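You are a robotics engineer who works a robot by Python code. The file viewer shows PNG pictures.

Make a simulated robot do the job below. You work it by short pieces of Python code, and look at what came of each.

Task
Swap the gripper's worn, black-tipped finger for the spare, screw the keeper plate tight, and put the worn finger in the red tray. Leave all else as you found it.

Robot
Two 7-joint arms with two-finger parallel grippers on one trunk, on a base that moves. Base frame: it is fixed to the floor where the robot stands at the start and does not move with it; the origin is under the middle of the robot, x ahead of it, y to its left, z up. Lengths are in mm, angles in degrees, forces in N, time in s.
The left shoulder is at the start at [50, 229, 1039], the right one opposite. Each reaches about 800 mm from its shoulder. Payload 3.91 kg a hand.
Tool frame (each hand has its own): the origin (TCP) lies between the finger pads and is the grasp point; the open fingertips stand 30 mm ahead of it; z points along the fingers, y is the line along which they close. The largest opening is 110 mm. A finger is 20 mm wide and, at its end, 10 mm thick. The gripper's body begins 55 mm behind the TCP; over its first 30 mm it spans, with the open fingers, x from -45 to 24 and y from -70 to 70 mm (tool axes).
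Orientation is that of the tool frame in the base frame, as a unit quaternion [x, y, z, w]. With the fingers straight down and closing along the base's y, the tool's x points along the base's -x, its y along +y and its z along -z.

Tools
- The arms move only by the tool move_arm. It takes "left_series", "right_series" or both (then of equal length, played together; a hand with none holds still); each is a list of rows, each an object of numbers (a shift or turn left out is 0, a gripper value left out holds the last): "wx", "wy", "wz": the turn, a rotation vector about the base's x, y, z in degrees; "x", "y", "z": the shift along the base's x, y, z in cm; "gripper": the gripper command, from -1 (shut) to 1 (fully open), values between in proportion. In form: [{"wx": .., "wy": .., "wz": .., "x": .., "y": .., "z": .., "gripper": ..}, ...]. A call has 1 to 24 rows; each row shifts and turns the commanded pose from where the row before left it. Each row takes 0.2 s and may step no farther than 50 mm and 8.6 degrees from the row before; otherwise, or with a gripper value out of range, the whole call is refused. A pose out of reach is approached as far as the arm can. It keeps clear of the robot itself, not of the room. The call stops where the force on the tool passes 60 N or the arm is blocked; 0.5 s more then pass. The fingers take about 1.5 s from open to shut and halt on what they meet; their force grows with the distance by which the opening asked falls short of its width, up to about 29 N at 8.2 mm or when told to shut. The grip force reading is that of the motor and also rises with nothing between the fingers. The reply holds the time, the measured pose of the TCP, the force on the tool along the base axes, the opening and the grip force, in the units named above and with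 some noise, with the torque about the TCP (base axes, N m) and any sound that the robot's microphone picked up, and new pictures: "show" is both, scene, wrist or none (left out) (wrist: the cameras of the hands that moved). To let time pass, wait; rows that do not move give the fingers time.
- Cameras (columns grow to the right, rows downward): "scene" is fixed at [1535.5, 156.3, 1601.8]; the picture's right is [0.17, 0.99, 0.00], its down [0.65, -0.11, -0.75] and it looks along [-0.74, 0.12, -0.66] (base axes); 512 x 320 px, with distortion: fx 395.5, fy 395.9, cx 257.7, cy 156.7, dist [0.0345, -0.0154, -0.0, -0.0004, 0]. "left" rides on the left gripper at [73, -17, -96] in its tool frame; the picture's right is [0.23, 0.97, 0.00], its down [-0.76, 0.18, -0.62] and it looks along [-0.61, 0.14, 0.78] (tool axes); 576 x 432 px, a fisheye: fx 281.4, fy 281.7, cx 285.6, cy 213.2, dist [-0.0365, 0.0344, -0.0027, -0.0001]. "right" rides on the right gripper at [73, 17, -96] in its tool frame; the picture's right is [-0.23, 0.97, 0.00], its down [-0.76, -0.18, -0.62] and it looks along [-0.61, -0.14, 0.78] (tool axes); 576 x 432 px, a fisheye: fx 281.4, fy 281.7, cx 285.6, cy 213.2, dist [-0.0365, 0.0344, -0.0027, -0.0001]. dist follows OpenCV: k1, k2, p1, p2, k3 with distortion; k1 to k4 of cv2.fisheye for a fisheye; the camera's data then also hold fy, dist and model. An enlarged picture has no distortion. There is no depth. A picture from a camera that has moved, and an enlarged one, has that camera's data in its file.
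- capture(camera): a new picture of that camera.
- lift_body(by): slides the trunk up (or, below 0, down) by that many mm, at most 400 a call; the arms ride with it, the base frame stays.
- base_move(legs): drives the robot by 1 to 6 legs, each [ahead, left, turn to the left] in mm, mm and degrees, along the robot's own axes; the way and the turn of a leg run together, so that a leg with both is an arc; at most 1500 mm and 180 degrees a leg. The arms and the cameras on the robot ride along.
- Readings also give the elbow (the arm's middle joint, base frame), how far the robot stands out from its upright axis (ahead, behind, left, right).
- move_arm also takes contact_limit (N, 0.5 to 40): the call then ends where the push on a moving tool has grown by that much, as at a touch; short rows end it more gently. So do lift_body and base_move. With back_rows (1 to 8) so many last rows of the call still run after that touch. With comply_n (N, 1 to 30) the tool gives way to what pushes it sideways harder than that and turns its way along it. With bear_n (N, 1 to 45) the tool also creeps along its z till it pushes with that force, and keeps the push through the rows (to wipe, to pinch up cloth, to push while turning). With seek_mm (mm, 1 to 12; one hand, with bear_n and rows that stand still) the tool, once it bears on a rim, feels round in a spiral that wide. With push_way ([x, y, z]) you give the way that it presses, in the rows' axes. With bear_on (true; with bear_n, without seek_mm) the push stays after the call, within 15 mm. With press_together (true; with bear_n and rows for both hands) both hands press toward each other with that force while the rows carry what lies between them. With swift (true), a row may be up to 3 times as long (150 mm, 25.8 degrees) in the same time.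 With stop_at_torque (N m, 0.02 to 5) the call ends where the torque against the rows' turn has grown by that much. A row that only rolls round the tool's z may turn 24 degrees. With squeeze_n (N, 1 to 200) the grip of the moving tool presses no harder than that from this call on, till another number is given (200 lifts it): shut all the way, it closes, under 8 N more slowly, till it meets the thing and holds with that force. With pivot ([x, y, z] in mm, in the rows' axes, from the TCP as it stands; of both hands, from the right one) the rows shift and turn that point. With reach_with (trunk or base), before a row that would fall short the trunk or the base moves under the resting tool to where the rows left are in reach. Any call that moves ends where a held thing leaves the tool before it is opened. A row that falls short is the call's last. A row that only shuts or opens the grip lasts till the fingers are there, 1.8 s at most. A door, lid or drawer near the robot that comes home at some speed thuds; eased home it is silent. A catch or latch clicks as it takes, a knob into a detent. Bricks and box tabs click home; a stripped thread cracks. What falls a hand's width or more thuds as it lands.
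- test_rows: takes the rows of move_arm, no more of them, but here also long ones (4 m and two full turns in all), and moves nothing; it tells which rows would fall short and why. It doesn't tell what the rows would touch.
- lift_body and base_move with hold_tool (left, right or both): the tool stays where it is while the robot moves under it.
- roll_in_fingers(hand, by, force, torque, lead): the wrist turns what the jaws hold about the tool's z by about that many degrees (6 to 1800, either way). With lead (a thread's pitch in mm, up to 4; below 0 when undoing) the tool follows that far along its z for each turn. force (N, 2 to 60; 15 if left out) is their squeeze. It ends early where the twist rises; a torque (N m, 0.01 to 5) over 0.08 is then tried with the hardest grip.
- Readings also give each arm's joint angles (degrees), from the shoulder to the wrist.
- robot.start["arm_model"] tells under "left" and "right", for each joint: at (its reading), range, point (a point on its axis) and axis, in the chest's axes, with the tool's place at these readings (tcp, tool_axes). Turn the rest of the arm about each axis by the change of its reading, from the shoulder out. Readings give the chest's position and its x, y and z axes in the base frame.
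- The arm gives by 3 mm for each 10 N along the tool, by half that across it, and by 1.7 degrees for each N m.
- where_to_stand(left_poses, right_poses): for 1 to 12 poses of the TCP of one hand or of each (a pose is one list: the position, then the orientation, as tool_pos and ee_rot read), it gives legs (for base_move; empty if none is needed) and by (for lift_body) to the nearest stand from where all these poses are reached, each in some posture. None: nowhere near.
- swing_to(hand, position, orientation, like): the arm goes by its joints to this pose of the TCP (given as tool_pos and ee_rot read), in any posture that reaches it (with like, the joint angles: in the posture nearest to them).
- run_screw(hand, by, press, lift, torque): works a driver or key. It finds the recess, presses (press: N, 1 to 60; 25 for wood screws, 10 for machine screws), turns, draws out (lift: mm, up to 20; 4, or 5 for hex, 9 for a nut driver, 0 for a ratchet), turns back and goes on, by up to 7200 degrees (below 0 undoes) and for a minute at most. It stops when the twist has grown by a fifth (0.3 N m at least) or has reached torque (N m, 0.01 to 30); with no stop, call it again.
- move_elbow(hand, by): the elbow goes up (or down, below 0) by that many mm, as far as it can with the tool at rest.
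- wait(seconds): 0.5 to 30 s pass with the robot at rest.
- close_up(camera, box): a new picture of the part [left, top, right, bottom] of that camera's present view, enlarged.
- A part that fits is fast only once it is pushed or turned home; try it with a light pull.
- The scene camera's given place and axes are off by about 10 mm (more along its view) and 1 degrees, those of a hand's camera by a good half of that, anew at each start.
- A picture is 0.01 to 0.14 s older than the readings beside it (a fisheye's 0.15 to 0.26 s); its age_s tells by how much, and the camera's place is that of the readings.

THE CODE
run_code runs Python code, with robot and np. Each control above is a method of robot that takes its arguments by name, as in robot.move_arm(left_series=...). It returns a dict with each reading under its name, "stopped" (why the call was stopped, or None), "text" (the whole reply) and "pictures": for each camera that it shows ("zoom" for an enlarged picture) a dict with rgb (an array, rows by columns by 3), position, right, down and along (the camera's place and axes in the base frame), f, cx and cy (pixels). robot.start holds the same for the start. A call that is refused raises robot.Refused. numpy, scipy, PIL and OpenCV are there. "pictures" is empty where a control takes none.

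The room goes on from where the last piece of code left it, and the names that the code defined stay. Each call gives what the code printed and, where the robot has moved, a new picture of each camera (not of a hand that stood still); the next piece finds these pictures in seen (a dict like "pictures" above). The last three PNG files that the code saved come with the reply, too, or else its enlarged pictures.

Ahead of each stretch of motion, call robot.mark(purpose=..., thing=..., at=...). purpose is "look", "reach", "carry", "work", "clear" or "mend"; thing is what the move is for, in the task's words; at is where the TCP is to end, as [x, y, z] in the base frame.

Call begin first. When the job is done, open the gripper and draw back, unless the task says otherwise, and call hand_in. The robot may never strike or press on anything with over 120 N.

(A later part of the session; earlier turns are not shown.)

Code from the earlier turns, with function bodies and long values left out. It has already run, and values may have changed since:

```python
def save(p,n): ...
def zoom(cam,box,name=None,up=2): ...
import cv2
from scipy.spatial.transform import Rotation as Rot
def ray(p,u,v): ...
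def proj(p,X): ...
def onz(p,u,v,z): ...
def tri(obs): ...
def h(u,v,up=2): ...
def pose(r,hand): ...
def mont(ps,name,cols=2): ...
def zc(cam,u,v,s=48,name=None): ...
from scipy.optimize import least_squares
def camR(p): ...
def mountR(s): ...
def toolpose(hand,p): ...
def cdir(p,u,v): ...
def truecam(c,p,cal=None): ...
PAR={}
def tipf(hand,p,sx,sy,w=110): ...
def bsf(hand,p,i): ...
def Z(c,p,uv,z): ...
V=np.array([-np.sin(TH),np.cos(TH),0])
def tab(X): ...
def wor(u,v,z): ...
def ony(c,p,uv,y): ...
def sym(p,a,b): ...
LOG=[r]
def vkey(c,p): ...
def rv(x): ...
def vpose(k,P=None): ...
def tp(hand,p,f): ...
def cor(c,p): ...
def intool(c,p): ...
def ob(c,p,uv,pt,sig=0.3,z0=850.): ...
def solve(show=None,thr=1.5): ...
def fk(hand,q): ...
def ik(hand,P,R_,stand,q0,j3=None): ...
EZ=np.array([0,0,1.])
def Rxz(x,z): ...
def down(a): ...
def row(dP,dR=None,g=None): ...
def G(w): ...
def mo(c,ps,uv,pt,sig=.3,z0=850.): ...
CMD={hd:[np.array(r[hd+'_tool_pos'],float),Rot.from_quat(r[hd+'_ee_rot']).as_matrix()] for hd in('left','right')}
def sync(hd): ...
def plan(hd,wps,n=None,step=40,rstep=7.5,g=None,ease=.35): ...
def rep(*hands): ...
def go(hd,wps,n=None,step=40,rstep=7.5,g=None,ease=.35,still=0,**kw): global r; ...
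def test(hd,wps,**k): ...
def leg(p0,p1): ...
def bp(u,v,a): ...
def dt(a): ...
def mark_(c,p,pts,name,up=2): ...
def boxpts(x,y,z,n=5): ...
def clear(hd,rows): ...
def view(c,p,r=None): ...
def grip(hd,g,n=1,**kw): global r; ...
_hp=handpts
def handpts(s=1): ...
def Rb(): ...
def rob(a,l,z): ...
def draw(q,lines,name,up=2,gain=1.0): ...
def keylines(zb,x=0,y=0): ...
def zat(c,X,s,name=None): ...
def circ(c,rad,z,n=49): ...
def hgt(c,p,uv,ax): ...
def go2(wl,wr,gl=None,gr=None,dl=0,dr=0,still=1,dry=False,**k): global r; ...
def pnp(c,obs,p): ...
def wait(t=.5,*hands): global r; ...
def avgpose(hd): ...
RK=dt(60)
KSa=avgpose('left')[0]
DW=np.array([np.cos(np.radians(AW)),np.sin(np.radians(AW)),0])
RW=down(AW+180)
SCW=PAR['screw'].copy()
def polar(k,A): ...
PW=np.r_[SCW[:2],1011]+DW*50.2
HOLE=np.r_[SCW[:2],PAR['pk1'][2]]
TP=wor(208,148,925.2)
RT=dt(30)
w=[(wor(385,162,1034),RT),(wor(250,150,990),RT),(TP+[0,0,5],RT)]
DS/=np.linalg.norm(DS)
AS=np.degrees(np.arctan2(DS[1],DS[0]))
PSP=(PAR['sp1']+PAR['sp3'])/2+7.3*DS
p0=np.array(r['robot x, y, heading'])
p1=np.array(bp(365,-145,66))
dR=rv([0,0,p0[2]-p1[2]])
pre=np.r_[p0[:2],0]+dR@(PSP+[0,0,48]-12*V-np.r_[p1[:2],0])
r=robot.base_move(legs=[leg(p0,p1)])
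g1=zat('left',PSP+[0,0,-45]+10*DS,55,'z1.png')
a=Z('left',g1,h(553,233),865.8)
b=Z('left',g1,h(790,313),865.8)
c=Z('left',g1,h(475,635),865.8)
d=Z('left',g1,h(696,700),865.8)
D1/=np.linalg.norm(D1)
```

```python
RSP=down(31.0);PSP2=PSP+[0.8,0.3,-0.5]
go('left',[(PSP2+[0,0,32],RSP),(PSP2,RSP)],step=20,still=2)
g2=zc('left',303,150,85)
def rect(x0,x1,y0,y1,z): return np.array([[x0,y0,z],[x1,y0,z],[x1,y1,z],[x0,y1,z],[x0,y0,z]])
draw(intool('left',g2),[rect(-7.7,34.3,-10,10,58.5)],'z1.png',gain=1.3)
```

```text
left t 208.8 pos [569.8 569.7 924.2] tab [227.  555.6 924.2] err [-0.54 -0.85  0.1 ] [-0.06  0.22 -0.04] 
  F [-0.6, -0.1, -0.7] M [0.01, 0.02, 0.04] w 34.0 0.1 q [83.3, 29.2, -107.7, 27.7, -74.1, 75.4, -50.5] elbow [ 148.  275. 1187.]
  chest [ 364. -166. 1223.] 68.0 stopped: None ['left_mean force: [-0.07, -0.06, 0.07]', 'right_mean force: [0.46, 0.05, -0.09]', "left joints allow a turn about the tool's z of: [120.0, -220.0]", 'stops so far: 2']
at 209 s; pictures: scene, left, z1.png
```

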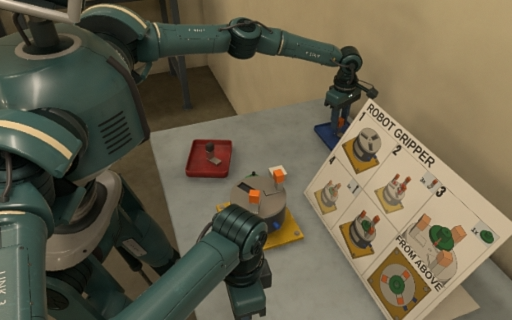

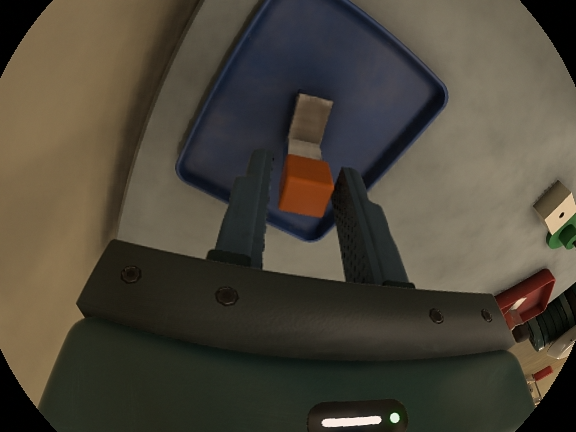

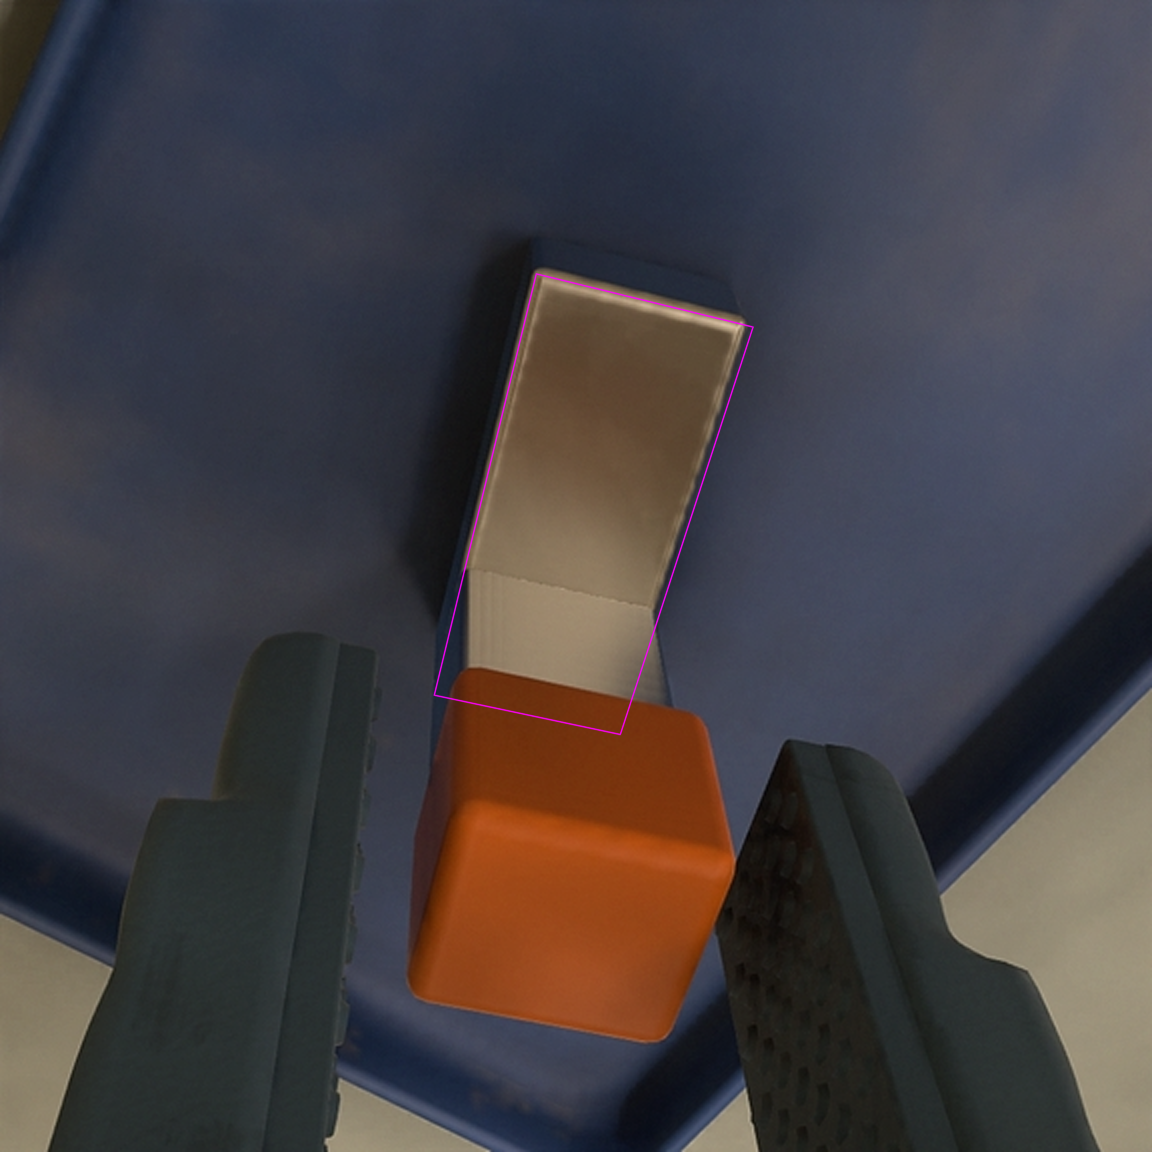

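```python
grip('left',-1)
robot.mark(purpose='carry',thing='spare finger',at=PW.tolist())
w=[(PSP2+[0,0,45],RSP),(wor(275,380,1025),dt(24)),(wor(400,192,1038),RW),(PW+[0,0,13],RW)]
_k=handpts;handpts=_hp;rows,_=plan('left',w,step=38);clear('left',rows);handpts=_k
go('left',w,step=38,still=3)
g3=zc('left',303,150,85,'z1.png');g4=zat('scene',PW+[0,0,-58]-13*DW,25,'z2.png');g5=zc('left',320,75,45,'z3.png')
```

```text
left t 209.6 pos [569.8 569.7 924.2] tab [227.  555.6 924.2] err [-0.54 -0.85  0.1 ] [-0.06  0.22 -0.04] 
  F [0.0, 0.4, -0.2] M [0.02, -0.01, 0.0] w 21.0 28.6 q [83.3, 29.3, -107.7, 27.7, -74.1, 75.4, -50.5] elbow [ 148.  275. 1187.]
  chest [ 364. -166. 1223.] 68.0 stopped: None ['left_mean force: [-0.27, 0.06, 0.15]', 'right_mean force: [0.01, -0.14, -0.14]', "left joints allow a turn about the tool's z of: [120.0, -220.0]", 'stops so far: 2']
board,wall [(139, 34), (135, 34), (133, 35), (123, 46), (106, 68), (84, 101), (70, 142), (68, 183), (72, 217), (80, 250), (95, 282), (114, 311), (115, 337), (119, 357), (125, 373), (130, 386), (132, 396), (132, 404)]
left t 213.9 pos [ 843.8  230.1 1024.8] tab [ 431.8  170.3 1024.8] err [-0.7  -2.04  0.8 ] [-0.11 -0.04 -0.14] 
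  F [-0.3, -0.8, -1.7] M [0.01, -0.01, 0.03] w 21.0 29.1 q [105.5, 27.0, -107.4, 121.7, -83.3, 74.2, 53.6] elbow [ 158.  272. 1294.]
  chest [ 364. -166. 1223.] 68.0 stopped: None ['left_mean force: [0.22, -0.18, -0.91]', 'right_mean force: [0.26, -0.12, -0.78]', "left joints allow a turn about the tool's z of: [220.0, -120.0]", 'stops so far: 2']
at 214 s; pictures: scene, left, z1.png, z2.png, z3.png
```

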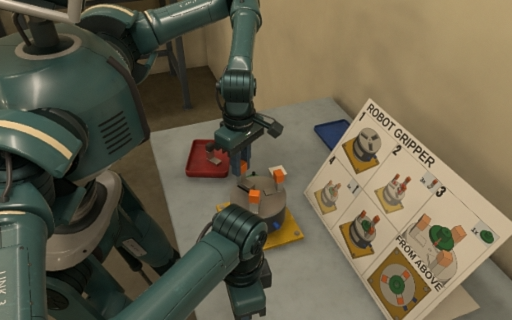

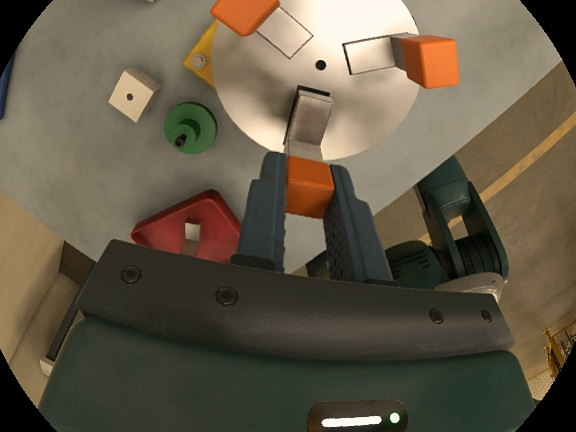

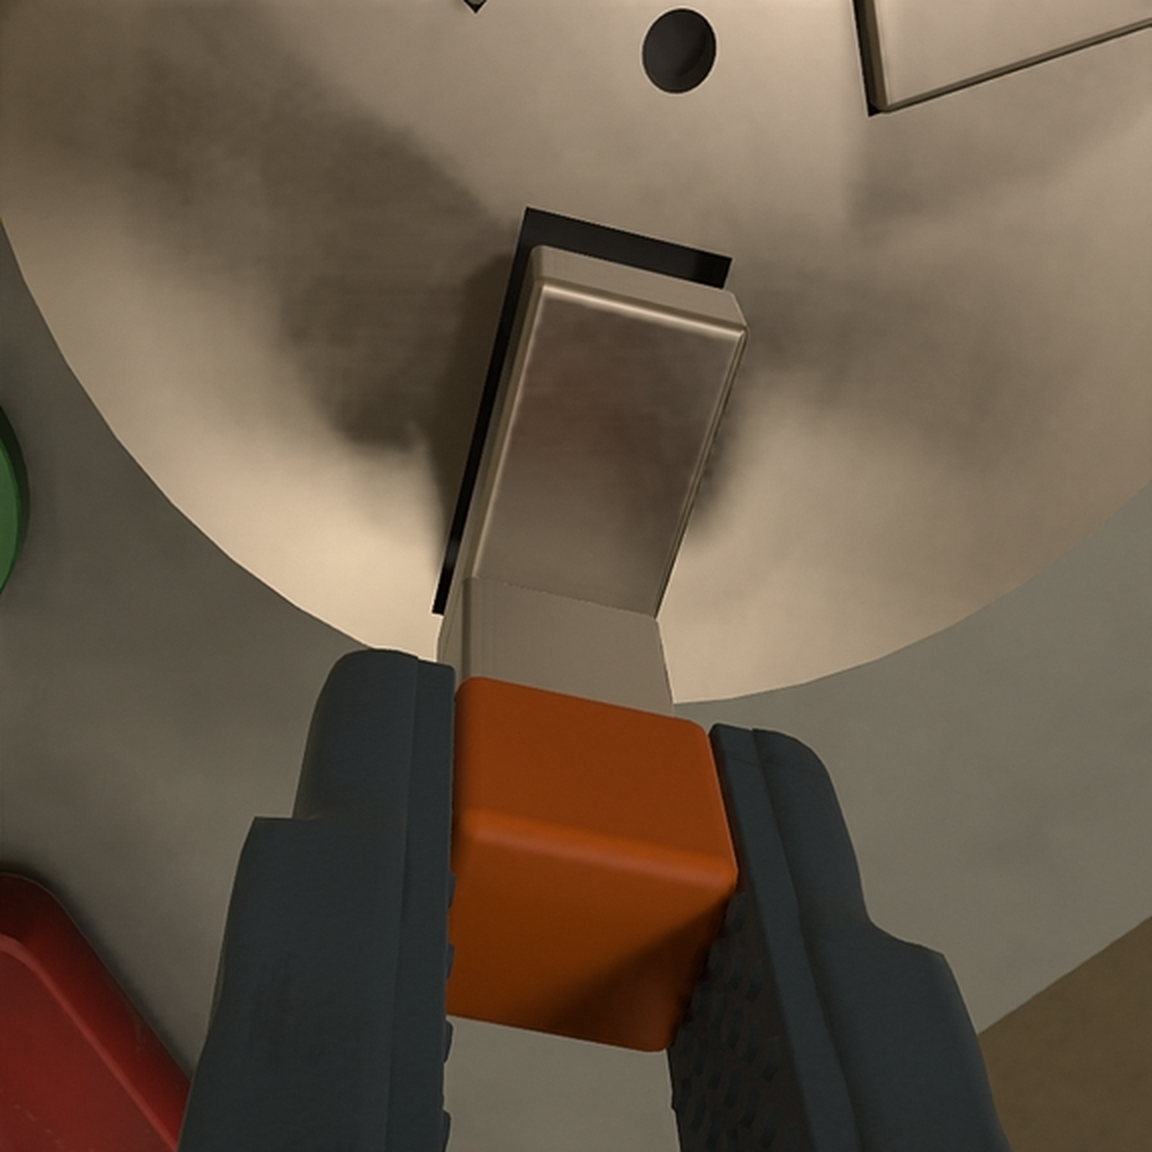

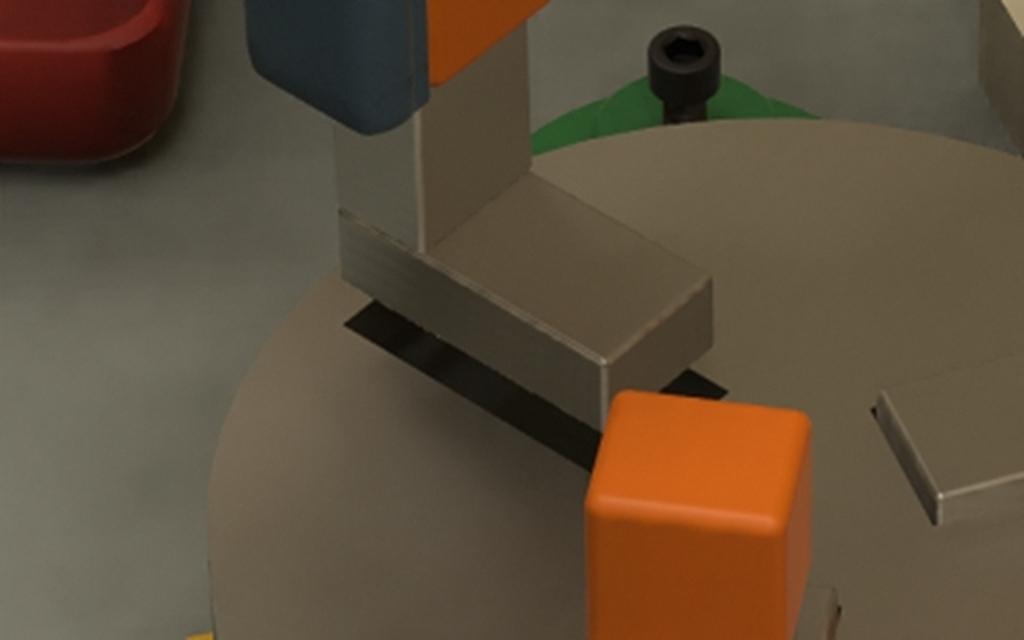

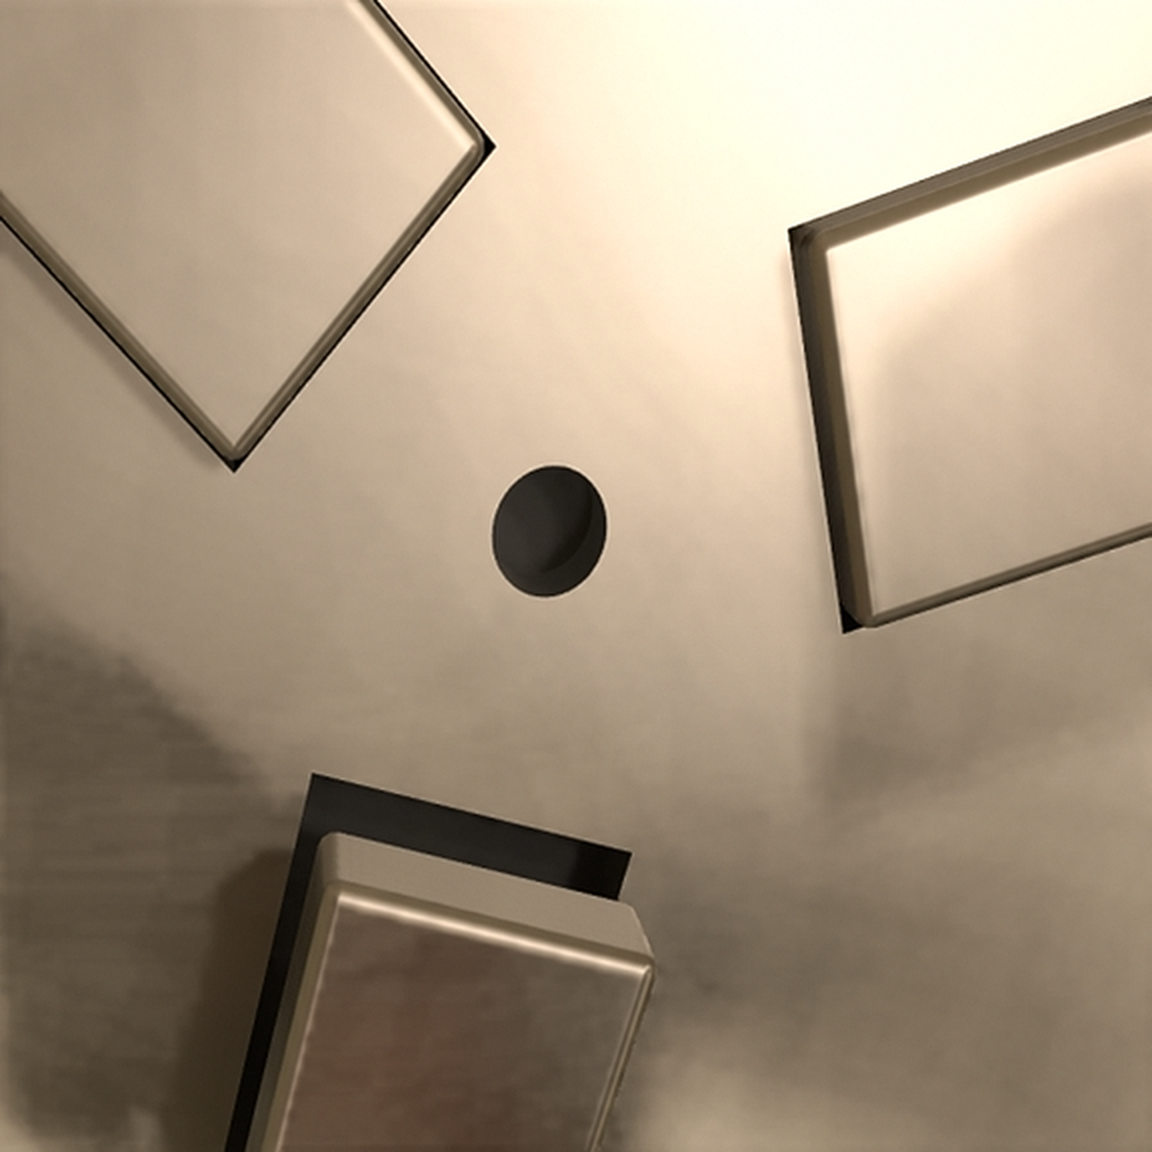

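```python
t_,R_=pnp('left',[(g5,h(549.5,531),HOLE),(g5,h(313,773),PAR['in2']),(g5,h(632,853),PAR['in1']),(g3,h(432,613),PAR['pk2']),(g5,h(234,473),PAR['in3']),(g5,h(843,634),PAR['in6'])],g3)
print(t_-CMD['left'][0],np.degrees(Rot.from_matrix(R_@RW.T).as_rotvec()))
def atpose(c,p,t,R_):
    q=intool(c,p);q.update(position=t+R_@q['position'],right=R_@q['right'],down=R_@q['down'],along=R_@q['along']);return q
SLOT=np.r_[SCW[:2],HOLE[2]]+36.9*DW
ex=-DW;ey=np.cross(EZ,ex);RSL=np.stack([ex,ey,EZ],1)
def scfix(p,obs):
    q=cor('scene',p);e=[]
    for uv,X in obs:
        o,d=ray(q,*uv);Y=X-o;e.append(Y-d*(Y@d))
    print('scene shift',np.round(e,2).tolist());q['position']=q['position']+np.mean(e,0);return q
qs=scfix(g4,[(h(343,324),PAR['pk1']),(h(729,393),PAR['in2'])])
q5=atpose('left',g5,t_,R_);q3=atpose('left',g3,t_,R_)
def fitfoot(pts,lines):
    pts=[(ray(q,*uv),np.array(X,float),s) for q,uv,X,s in pts];lines=[(ray(q,*uv),np.array(X,float),np.array(D,float),s) for q,uv,X,D,s in lines]
    def f(x):
        W=lambda X:SLOT+RSL@(rv(x[:3])@(X*[1,1,x[6]/12])+x[3:6]);e=[]
        for (o,d),X,s in pts: Y=W(X)-o;e+=list((Y-d*(Y@d))/s)
        for (o,d),X,D,s in lines: n=np.cross(d,W(X+D)-W(X));e.append((W(X)-o)@n/np.linalg.norm(n)/s)
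        return np.r_[e,x[:2]/.5,(x[6]-12)/1]
    s=least_squares(f,[0,0,0,0,0,5,12.]);print('rot',s.x[:3],'pos',s.x[3:6],'h',s.x[6],'+-',np.sqrt(np.diag(np.linalg.inv(s.jac.T@s.jac))),'res',s.fun.round(1));return s.x
c=.25
X=fitfoot([(qs,h(604,362),(21-c,-10+c,12-c),.2),(qs,h(711,277),(21-c,10-c,12-c),.25),(qs,h(340,209),(-21+c,-10+c,12-c),.25),(qs,h(342,279),(-21+c,-10+c,c),.3),(qs,h(714,347),(21-c,10-c,c),.3)],
 [(q5,h(338,832),(20.8,0,.2),(0,1,0),.1),(q5,h(615,900),(20.8,0,.2),(0,1,0),.1),(q5,h(315,856),(0,9.95,.4),(1,0,0),.1),(q5,h(252,1150),(0,9.95,.4),(1,0,0),.1),(q3,h(444,613),(0,9.95,.4),(1,0,0),.12),
  (q5,h(650,995),(0,-9.9,11.7),(1,0,0),.1),(q3,h(658,613),(0,-9.9,11.7),(1,0,0),.12)])
```

```text
pnp d [ 0.01  0.01  0.12  0.45 -0.02  0.56] res 0.09831544620927701
[-0.62 -1.09 -0.06] [-0.09 -0.02 -0.06]
scene shift [[0.17, 0.0, -0.18], [-0.02, -0.13, -0.0]]
rot [-0.73 -0.42 -0.01] pos [-0.8  -0.45  7.09] h 11.765356631875475 +- [0.35 0.32 0.17 0.09 0.06 0.28 0.31] res [ 1.   0.6 -1.  -0.1  1.6  0.4 -0.3 -1.3  0.2  0.  -0.8 -0.1 -0.   0.2
  0.1  0.1 -0.5  1.  -3.4  1.   0.8  0.9 -1.5 -0.8 -0.2]
at 214 s; pictures: none, as the robot has not moved
```

```python
P1=CMD['left'][0]+RSL@[0.95,0.65,-5]
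go('left',[(P1,RW)],n=2,still=3)
g3b=zc('left',303,150,85,'z1.png');g4b=zat('scene',PW+[0,0,-58]-13*DW,25,'z2.png');g5b=zc('left',315,100,48,'z3.png')
```

```text
left t 215.0 pos [ 845.4  232.4 1018.6] tab [ 433.8  172.3 1018.6] err [ 0.61 -0.85 -0.4 ] [ 0.    0.   -0.14] 
  F [0.1, -0.8, -0.4] M [0.01, -0.02, 0.01] w 21.0 29.4 q [104.9, 26.7, -107.8, 121.2, -84.0, 73.8, 53.7] elbow [ 163.  273. 1292.]
  chest [ 364. -166. 1223.] 68.0 stopped: None ['left_mean force: [0.22, 0.26, -0.43]', 'right_mean force: [-0.04, 0.43, -0.36]', "left joints allow a turn about the tool's z of: [220.0, -120.0]", 'stops so far: 2']
at 215 s; pictures: scene, left, z1.png, z2.png, z3.png
```

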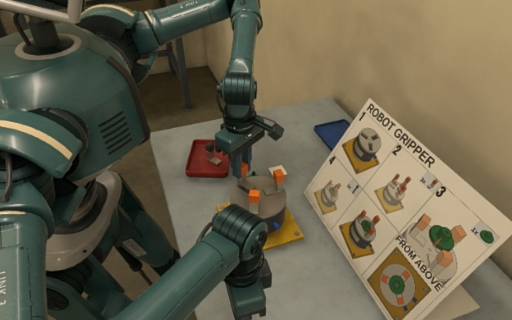

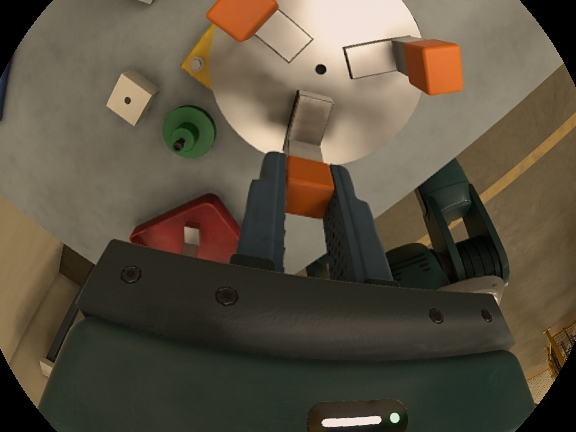

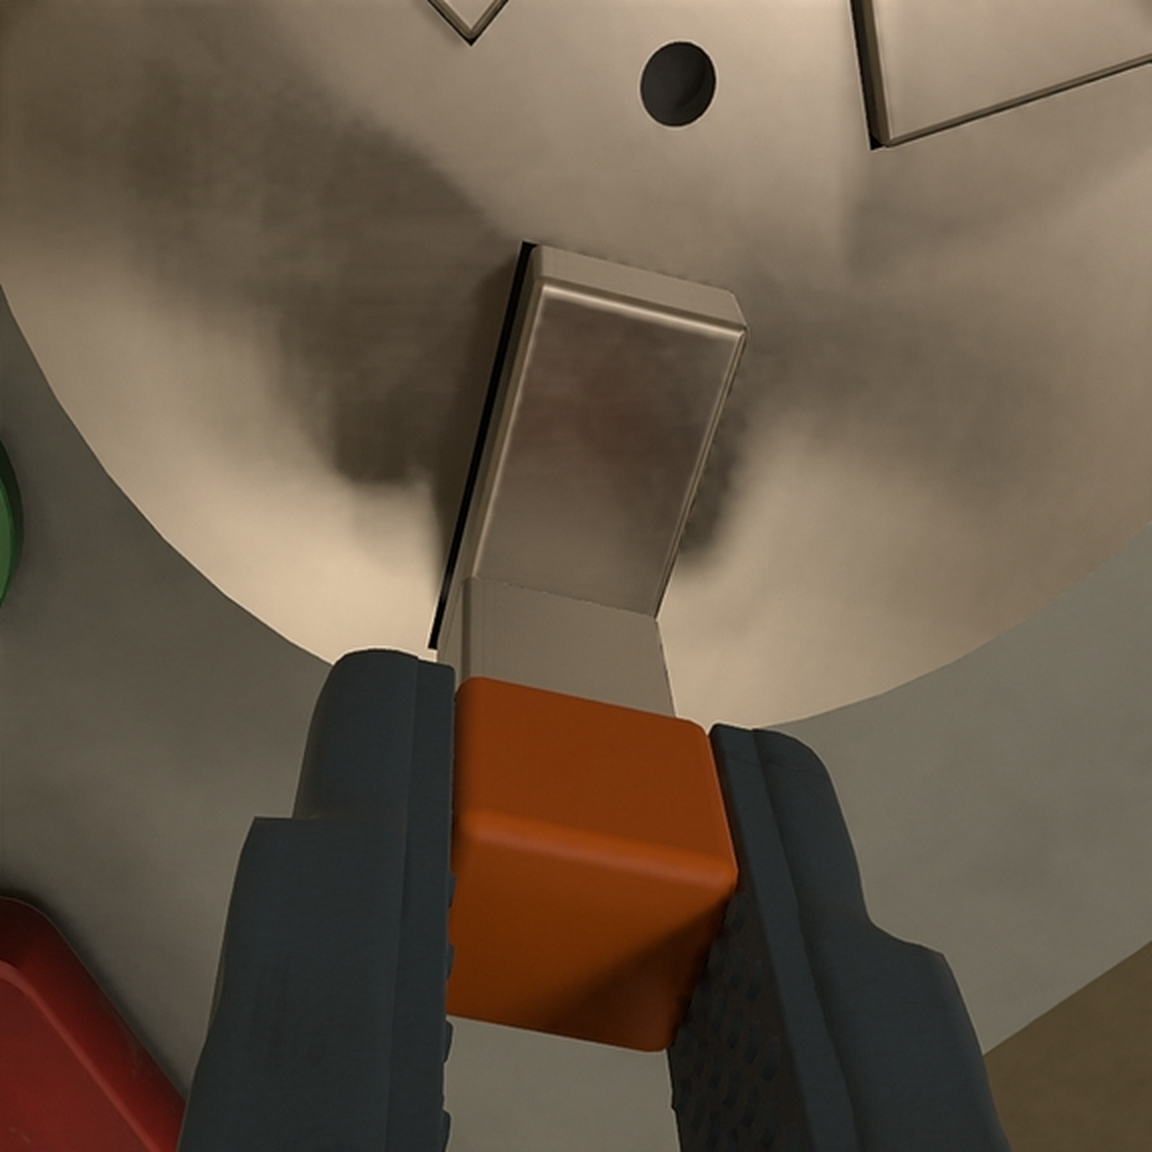

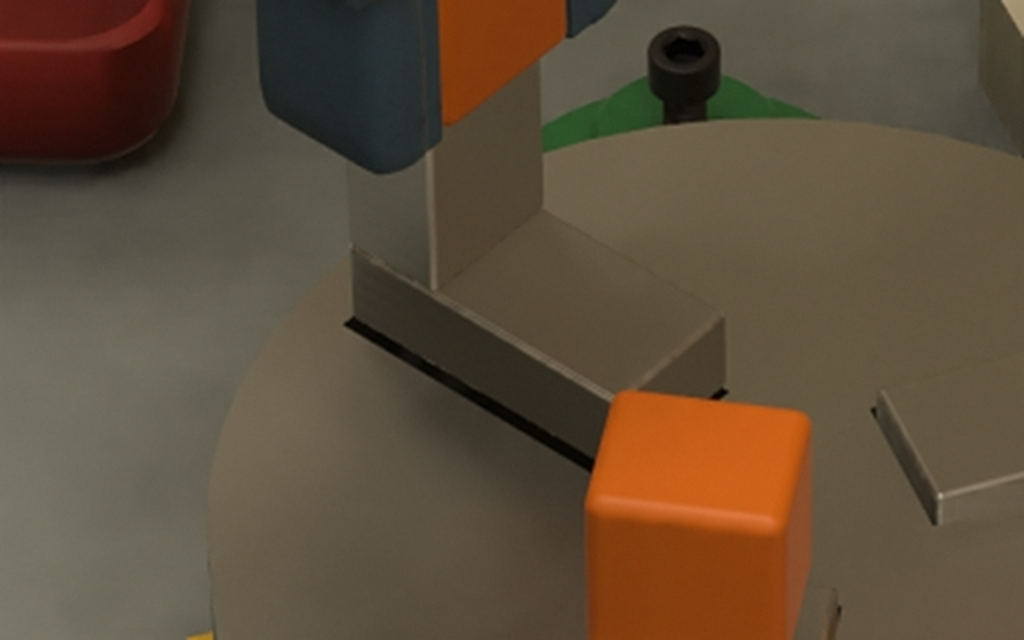

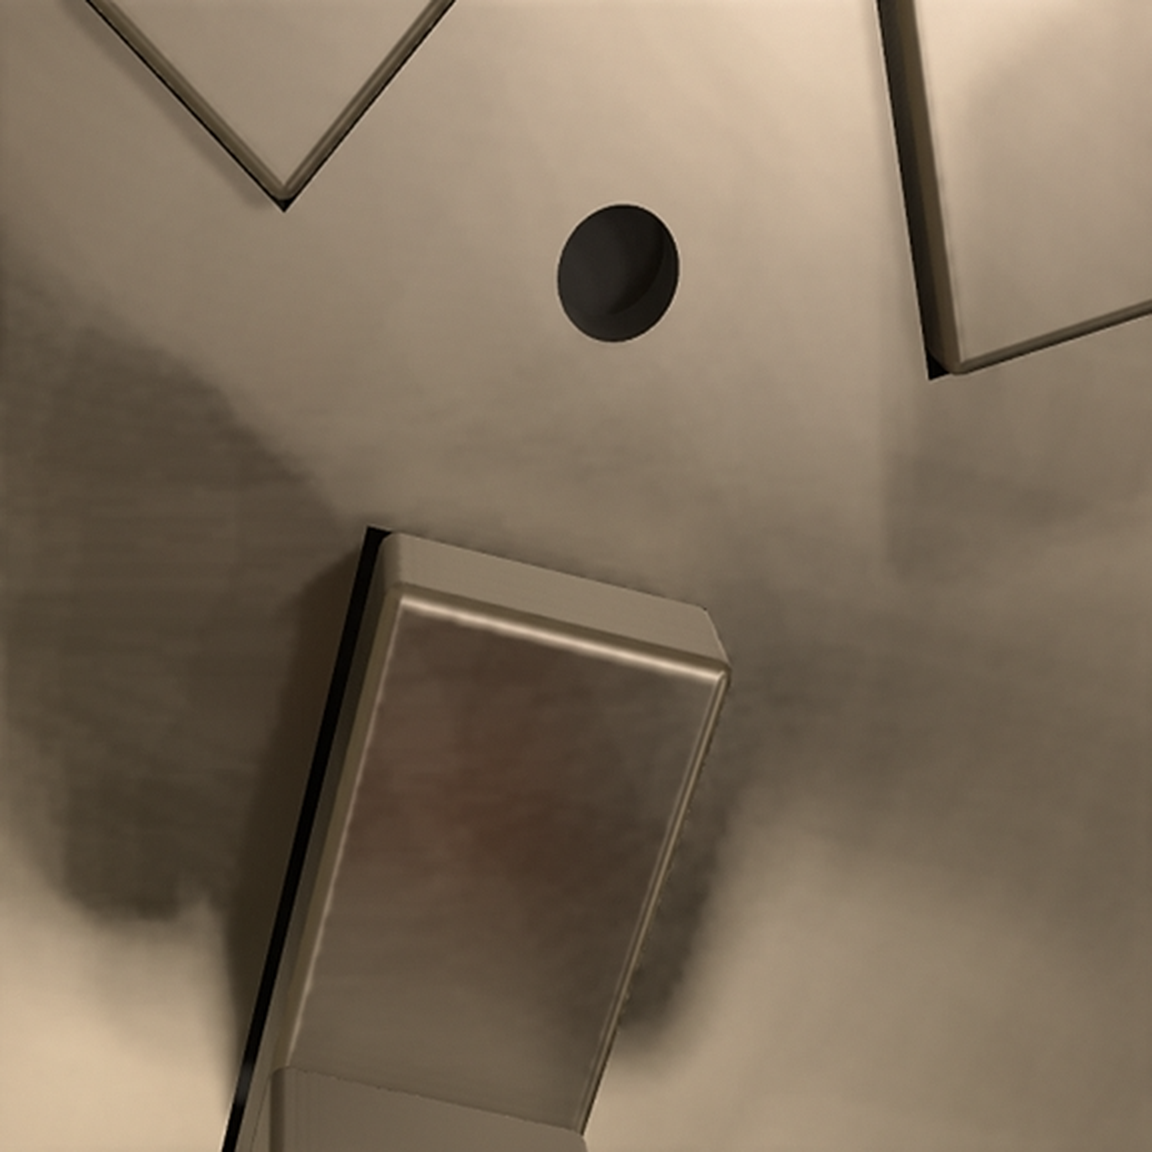

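```python
t1,R1=pnp('left',[(g5b,h(618,273),HOLE),(g5b,h(367,526),PAR['in2']),(g3b,h(428,647),PAR['pk2']),(g5b,h(284,213),PAR['in3']),(g5b,h(929,380),PAR['in6'])],g3b)
print(RSL.T@(t1-t_))
qs=scfix(g4b,[(h(343,324),PAR['pk1']),(h(729,393),PAR['in2'])])
q5=atpose('left',g5b,t1,R1);q3=atpose('left',g3b,t1,R1)
g=g5b['rgb'].astype(float).mean(2)
def darkrun(row,x0,x1):
    s=g[row,x0:x1];i=s.argmin();lo=s[i]
    def cross(d):
        hi=s[min(max(i+d*7,0),len(s)-1)];th=(lo+hi)/2;j=i
        while s[j+d]<th: j+=d
        return x0+j+d*(th-s[j])/(s[j+d]-s[j])
    return cross(-1),cross(1)
E=[(y,darkrun(y,int(x)-14,int(x)+14)) for y,x in[(290,182),(400,156),(520,127)]];print(E)
X=fitfoot([(qs,h(724,315),(21-c,10-c,12-c),.25),(qs,h(352,247),(-21+c,-10+c,12-c),.25),(qs,h(354,317),(-21+c,-10+c,c),.25),(qs,h(726,386),(21-c,10-c,c),.3)],
 [(q5,h(397,533),(20.8,0,.2),(0,1,0),.1),(q5,h(700,606),(20.8,0,.2),(0,1,0),.1)]+[(q5,(e[1],y),(0,9.95,.4),(1,0,0),.1) for y,e in E]+
 [(q5,h(728,692),(0,-9.9,11.7),(1,0,0),.12),(q5,h(584,1128),(0,-9.9,11.7),(1,0,0),.12),(qs,h(590,459),(0,-9.8,.2),(1,0,0),.15)])
```

```text
pnp d [-0.    0.01  0.05  0.28 -0.45 -0.55] res 0.0470891796164139
[ 1.94 -0.04 -4.48]
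scene shift [[0.17, 0.0, -0.18], [-0.02, -0.13, -0.0]]
[(290, (np.float64(177.55), np.float64(185.02941176470588))), (400, (np.float64(151.21641791044777), np.float64(158.44776119402985))), (520, (np.float64(123.125), np.float64(129.87603305785123)))]
rot [ 0.04 -0.06 -0.13] pos [ 0.96 -0.31  1.83] h 11.90635199399618 +- [0.38 0.33 0.18 0.08 0.06 0.19 0.28] res [ 0.2  1.  -0.  -0.1 -0.8  0.   0.  -0.3 -0.  -0.2  0.3  0.2  0.6 -0.7
 -0.1  0.1 -0.1 -0.2  0.3  0.1  0.1 -0.1 -0.1]
at 215 s; pictures: none, as the robot has not moved
```

```python
FOOT_T=R1.T@(SLOT+RSL@X[3:6]-t1)
def holeuv(p,t,R_):
    u,v=proj(atpose('left',p,t,R_),HOLE)[0];g=p['rgb'].astype(float).mean(2)
    n,lab,stt,cen=cv2.connectedComponentsWithStats((g<(g[int(v),int(u)]+g[int(v),int(u)+70])/2).astype(np.uint8));return cen[lab[int(v),int(u)]]
def footoff():
    p=zc('left',315,100,48);t,R_=avgpose('left');uv=holeuv(p,t,R1)
    Xh=onz(atpose('left',p,t,R1),*uv,HOLE[2]);t=t+HOLE-Xh
    o=RSL.T@(t+R1@FOOT_T-SLOT);print('foot offset',o);return o
footoff()
robot.mark(purpose='work',thing='spare finger',at=(PW+[0,0,-2]).tolist())
go('left',[(P1+RSL@[-0.9,0.4,-1],RW)],n=1,still=3);o=footoff()
```

```text
foot offset [ 0.95 -0.36  1.68]
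left t 215.9 pos [ 843.1  233.4 1018. ] tab [ 431.7  173.7 1018. ] err [-0.75  0.44  0.  ] [ 0.    0.   -0.14] 
  F [0.4, 0.2, -0.7] M [0.0, 0.02, 0.0] w 21.0 28.8 q [104.8, 26.8, -108.0, 121.3, -84.2, 73.8, 53.6] elbow [ 161.  272. 1288.]
  chest [ 364. -166. 1223.] 68.0 stopped: None ['left_mean force: [-0.02, 0.12, -0.59]', 'right_mean force: [0.51, -0.12, -0.38]', "left joints allow a turn about the tool's z of: [220.0, -120.0]", 'stops so far: 2']
foot offset [0.14 0.51 0.62]
at 216 s; pictures: scene, 289_zoom.png, 292_zoom.png
```

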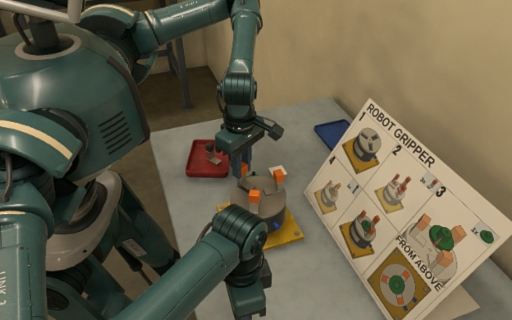

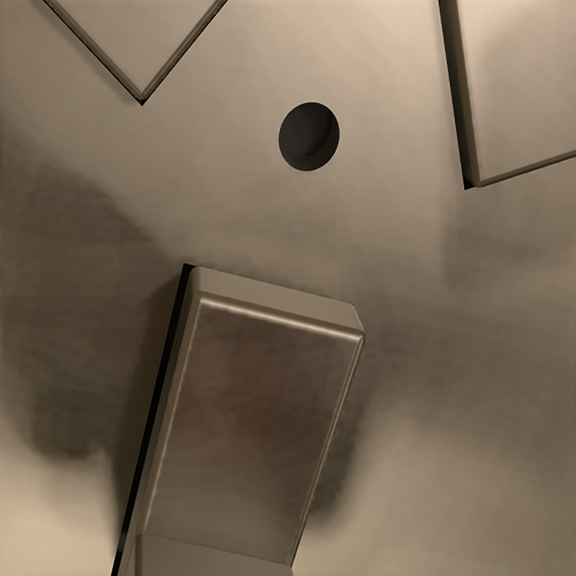

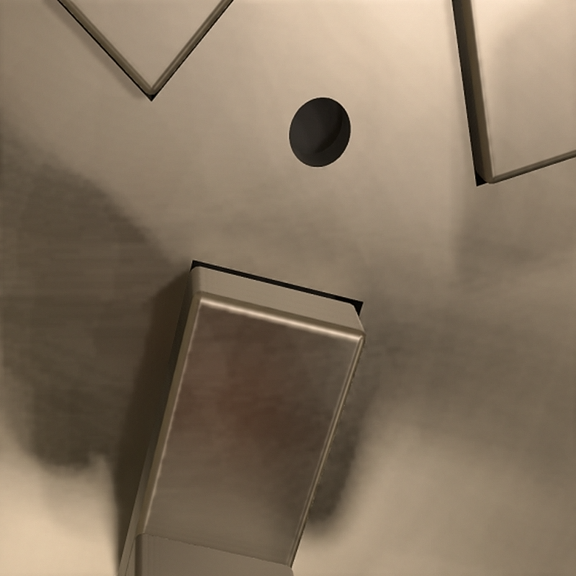

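```python
go('left',[(CMD['left'][0]+RSL@[-0.1,-0.35,-2.0],RW)],n=2,ease=0,still=2)
r=robot.move_arm(left_series=[row(np.zeros(3))]*3,bear_n=15,seek_mm=2);LOG.append(r);rep('left')
o=footoff()
g3c=zc('left',303,150,85,'z1.png');g4c=zat('scene',PW+[0,0,-58]-13*DW,25,'z2.png')
```

```text
left t 216.8 pos [ 843.7  232.3 1014.4] tab [ 432.1  172.5 1014.4] err [-0.31 -0.34 -1.6 ] [ 0.    0.   -0.14] 
  F [-0.2, -0.2, -0.2] M [0.01, 0.0, 0.04] w 21.0 29.2 q [104.6, 26.8, -108.1, 121.5, -84.6, 73.6, 53.9] elbow [ 160.  270. 1285.]
  chest [ 364. -166. 1223.] 68.0 stopped: None ['left_mean force: [0.22, 0.0, -0.33]', 'right_mean force: [0.23, -0.18, 0.1]', "left joints allow a turn about the tool's z of: [220.0, -120.0]", 'stops so far: 2']
left t 234.1 pos [ 845.2  231.7 1009.4] tab [ 433.5  171.6 1009.4] err [ 1.19 -0.94 -6.6 ] [ 0.35  0.38 -0.4 ] 
  F [-2.5, 3.1, 8.8] M [0.05, 0.22, 0.24] w 21.0 28.6 q [102.3, 26.5, -107.2, 121.3, -86.7, 74.9, 54.5] elbow [ 160.  275. 1277.]
  chest [ 364. -166. 1223.] 68.0 stopped: None ['left_mean force: [0.29, 0.99, 7.27]', 'right_mean force: [-0.01, -0.01, -0.2]', "left joints allow a turn about the tool's z of: [220.0, -120.0]", 'the left tool went since the first touch: [0.9, -0.1, 0.0]', 'stops so far: 2']
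foot offset [ 0.15  0.43 -8.29]
at 234 s; pictures: scene, left, z1.png, z2.png
```

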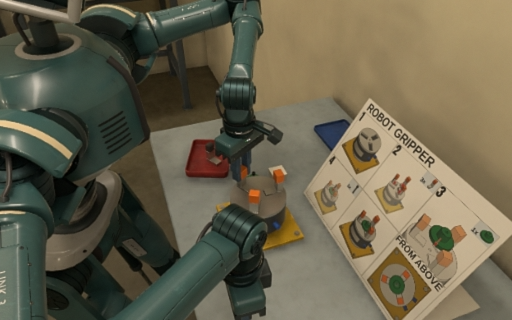

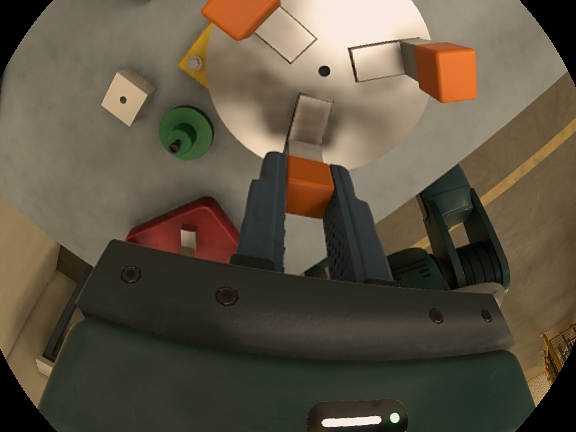

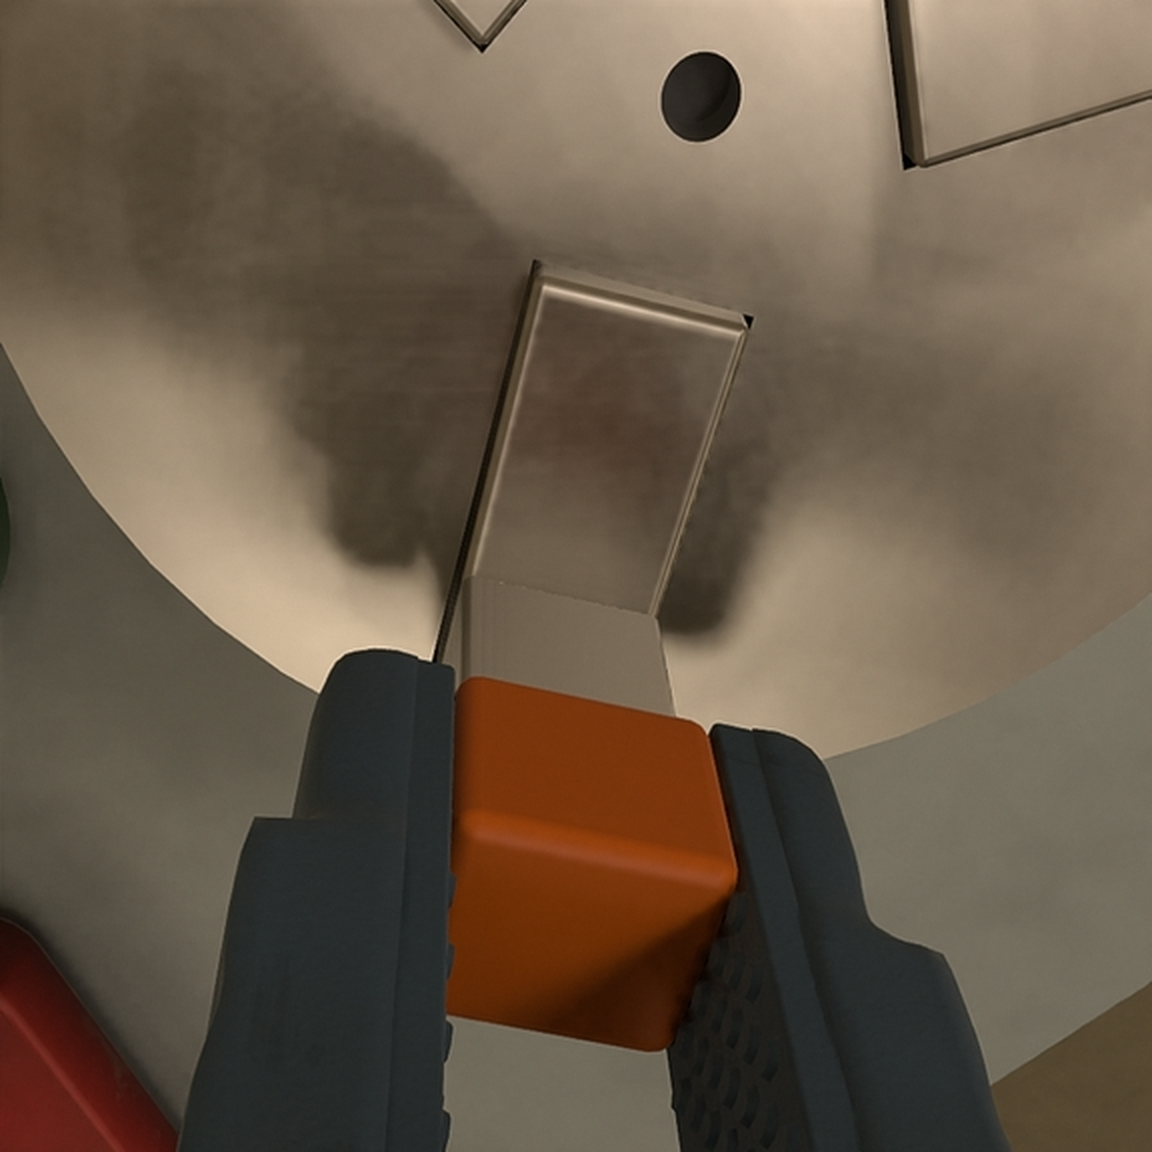

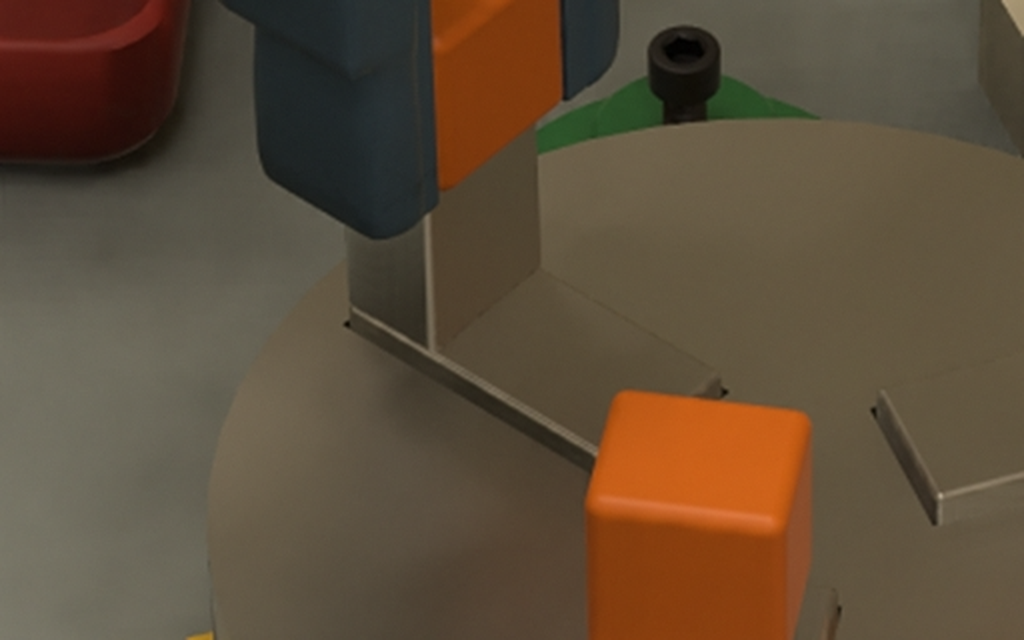

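```python
r=robot.move_arm(left_series=[row(np.zeros(3))]*3,bear_n=18);LOG.append(r);rep('left')
robot.mark(purpose='clear',thing='spare finger',at=(PW+[0,0,38]).tolist())
CMD['left']=avgpose('left')
fz=r['left_ft_force'][2]
wait(.5,'left')
```

```text
left t 234.9 pos [ 845.3  231.5 1009.4] tab [ 433.5  171.4 1009.4] err [ 1.29 -1.14 -6.6 ] [ 0.6   0.35 -0.04] 
  F [-4.3, 3.3, 18.6] M [0.14, 0.21, -0.03] w 21.0 28.8 q [102.2, 26.5, -107.1, 121.2, -86.8, 74.9, 54.9] elbow [ 165.  274. 1274.]
  chest [ 363. -166. 1223.] 68.0 stopped: None ['left_mean force: [-3.54, 3.21, 14.62]', 'right_mean force: [-0.44, 0.11, -0.16]', "left joints allow a turn about the tool's z of: [220.0, -120.0]", 'stops so far: 2']
left t 235.4 pos [ 845.3  231.5 1009.4] tab [ 433.5  171.4 1009.4] err [0.56 0.07 0.77] [ 0.14 -0.12 -0.03] 
  F [-3.8, 3.2, 17.8] M [0.14, 0.18, -0.07] w 21.0 28.6 q [102.2, 26.5, -107.1, 121.2, -86.8, 74.9, 54.9] elbow [ 165.  274. 1274.]
  chest [ 363. -166. 1223.] 68.0 stopped: None ['left_mean force: [-3.95, 3.01, 17.36]', 'right_mean force: [0.0, 0.17, -0.43]', 'stops so far: 2']
at 235 s; pictures: scene
```

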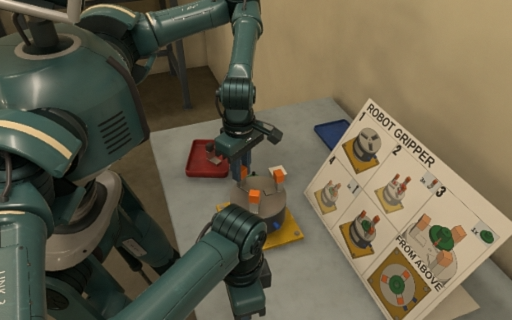

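```python
r=robot.move_arm(left_series=[row([-0.3,0.25,2.4])]*2+[row(np.zeros(3))]*2);LOG.append(r);rep('left')
if r['left_tool_pos'][2]<1012:
    grip('left',G(35));CMD['left']=avgpose('left');print(CMD['left'][0])
    KG=np.r_[KSa[:2],890.6]
    robot.mark(purpose='reach',thing='keeper plate',at=KG.tolist())
    w=[(CMD['left'][0]+[0,0,36],RW),(wor(385,196,1048),dt(38)),(wor(345,230,1000),dt(55)),(KG+[0,0,45],RK),(KG,RK)]
    test('left',w)
    go('left',w,step=32,still=3)
    x1=zc('left',303,175,65);draw(intool('left',x1),[circ([0,0],12,14.8),circ([0,0],29,34.2)],'z1.png',gain=1.6)
    zat('scene',HOLE,45,'z2.png')
```

```text
left t 236.3 pos [ 844.9  231.8 1009.5] tab [ 433.2  171.8 1009.5] err [0.16 0.37 0.87] [-0.4  -0.32 -0.03] 
  F [-1.2, 2.0, 4.5] M [0.1, 0.05, -0.02] w 21.0 29.1 q [102.1, 26.9, -107.0, 121.3, -86.6, 74.8, 54.5] elbow [ 158.  273. 1276.]
  chest [ 364. -166. 1223.] 68.0 stopped: None ['left_mean force: [-0.38, 1.55, 4.48]', 'right_mean force: [-0.04, -0.01, -0.26]', "left joints allow a turn about the tool's z of: [220.0, -120.0]", 'stops so far: 2']
left t 237.3 pos [ 844.8  231.9 1009.6] tab [ 433.1  171.9 1009.6] err [0.06 0.47 0.97] [-0.4  -0.32 -0.03] 
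  F [0.7, -0.1, 0.1] M [0.0, 0.01, 0.0] w 35.0 0.0 q [102.1, 26.9, -107.0, 121.3, -86.6, 74.8, 54.5] elbow [ 158.  273. 1276.]
  chest [ 364. -166. 1223.] 68.0 stopped: None ['left_mean force: [-0.43, 0.34, 0.19]', 'right_mean force: [-0.29, 0.29, -0.32]', "left joints allow a turn about the tool's z of: [220.0, -120.0]", 'stops so far: 2']
[ 844.28  232.12 1009.6 ]
every row is in reach
left t 240.4 pos [739.3 273.5 888.4] tab [337.4 232.7 888.4] err [ 0.57 -2.99 -2.2 ] [ 0.    0.   -0.02] 
  F [0.0, 0.2, 1.0] M [-0.02, -0.01, 0.03] w 35.0 0.0 q [89.7, 43.9, -119.4, 118.5, -105.4, 64.3, 70.1] elbow [  71.  261. 1212.]
  chest [ 364. -166. 1224.] 68.0 stopped: None ['left_mean force: [0.35, -0.32, 0.6]', 'right_mean force: [-0.13, -0.05, -0.41]', "left joints allow a turn about the tool's z of: [240.0, -100.0]", 'stops so far: 2']
at 240 s; pictures: scene, left, z1.png, z2.png
```

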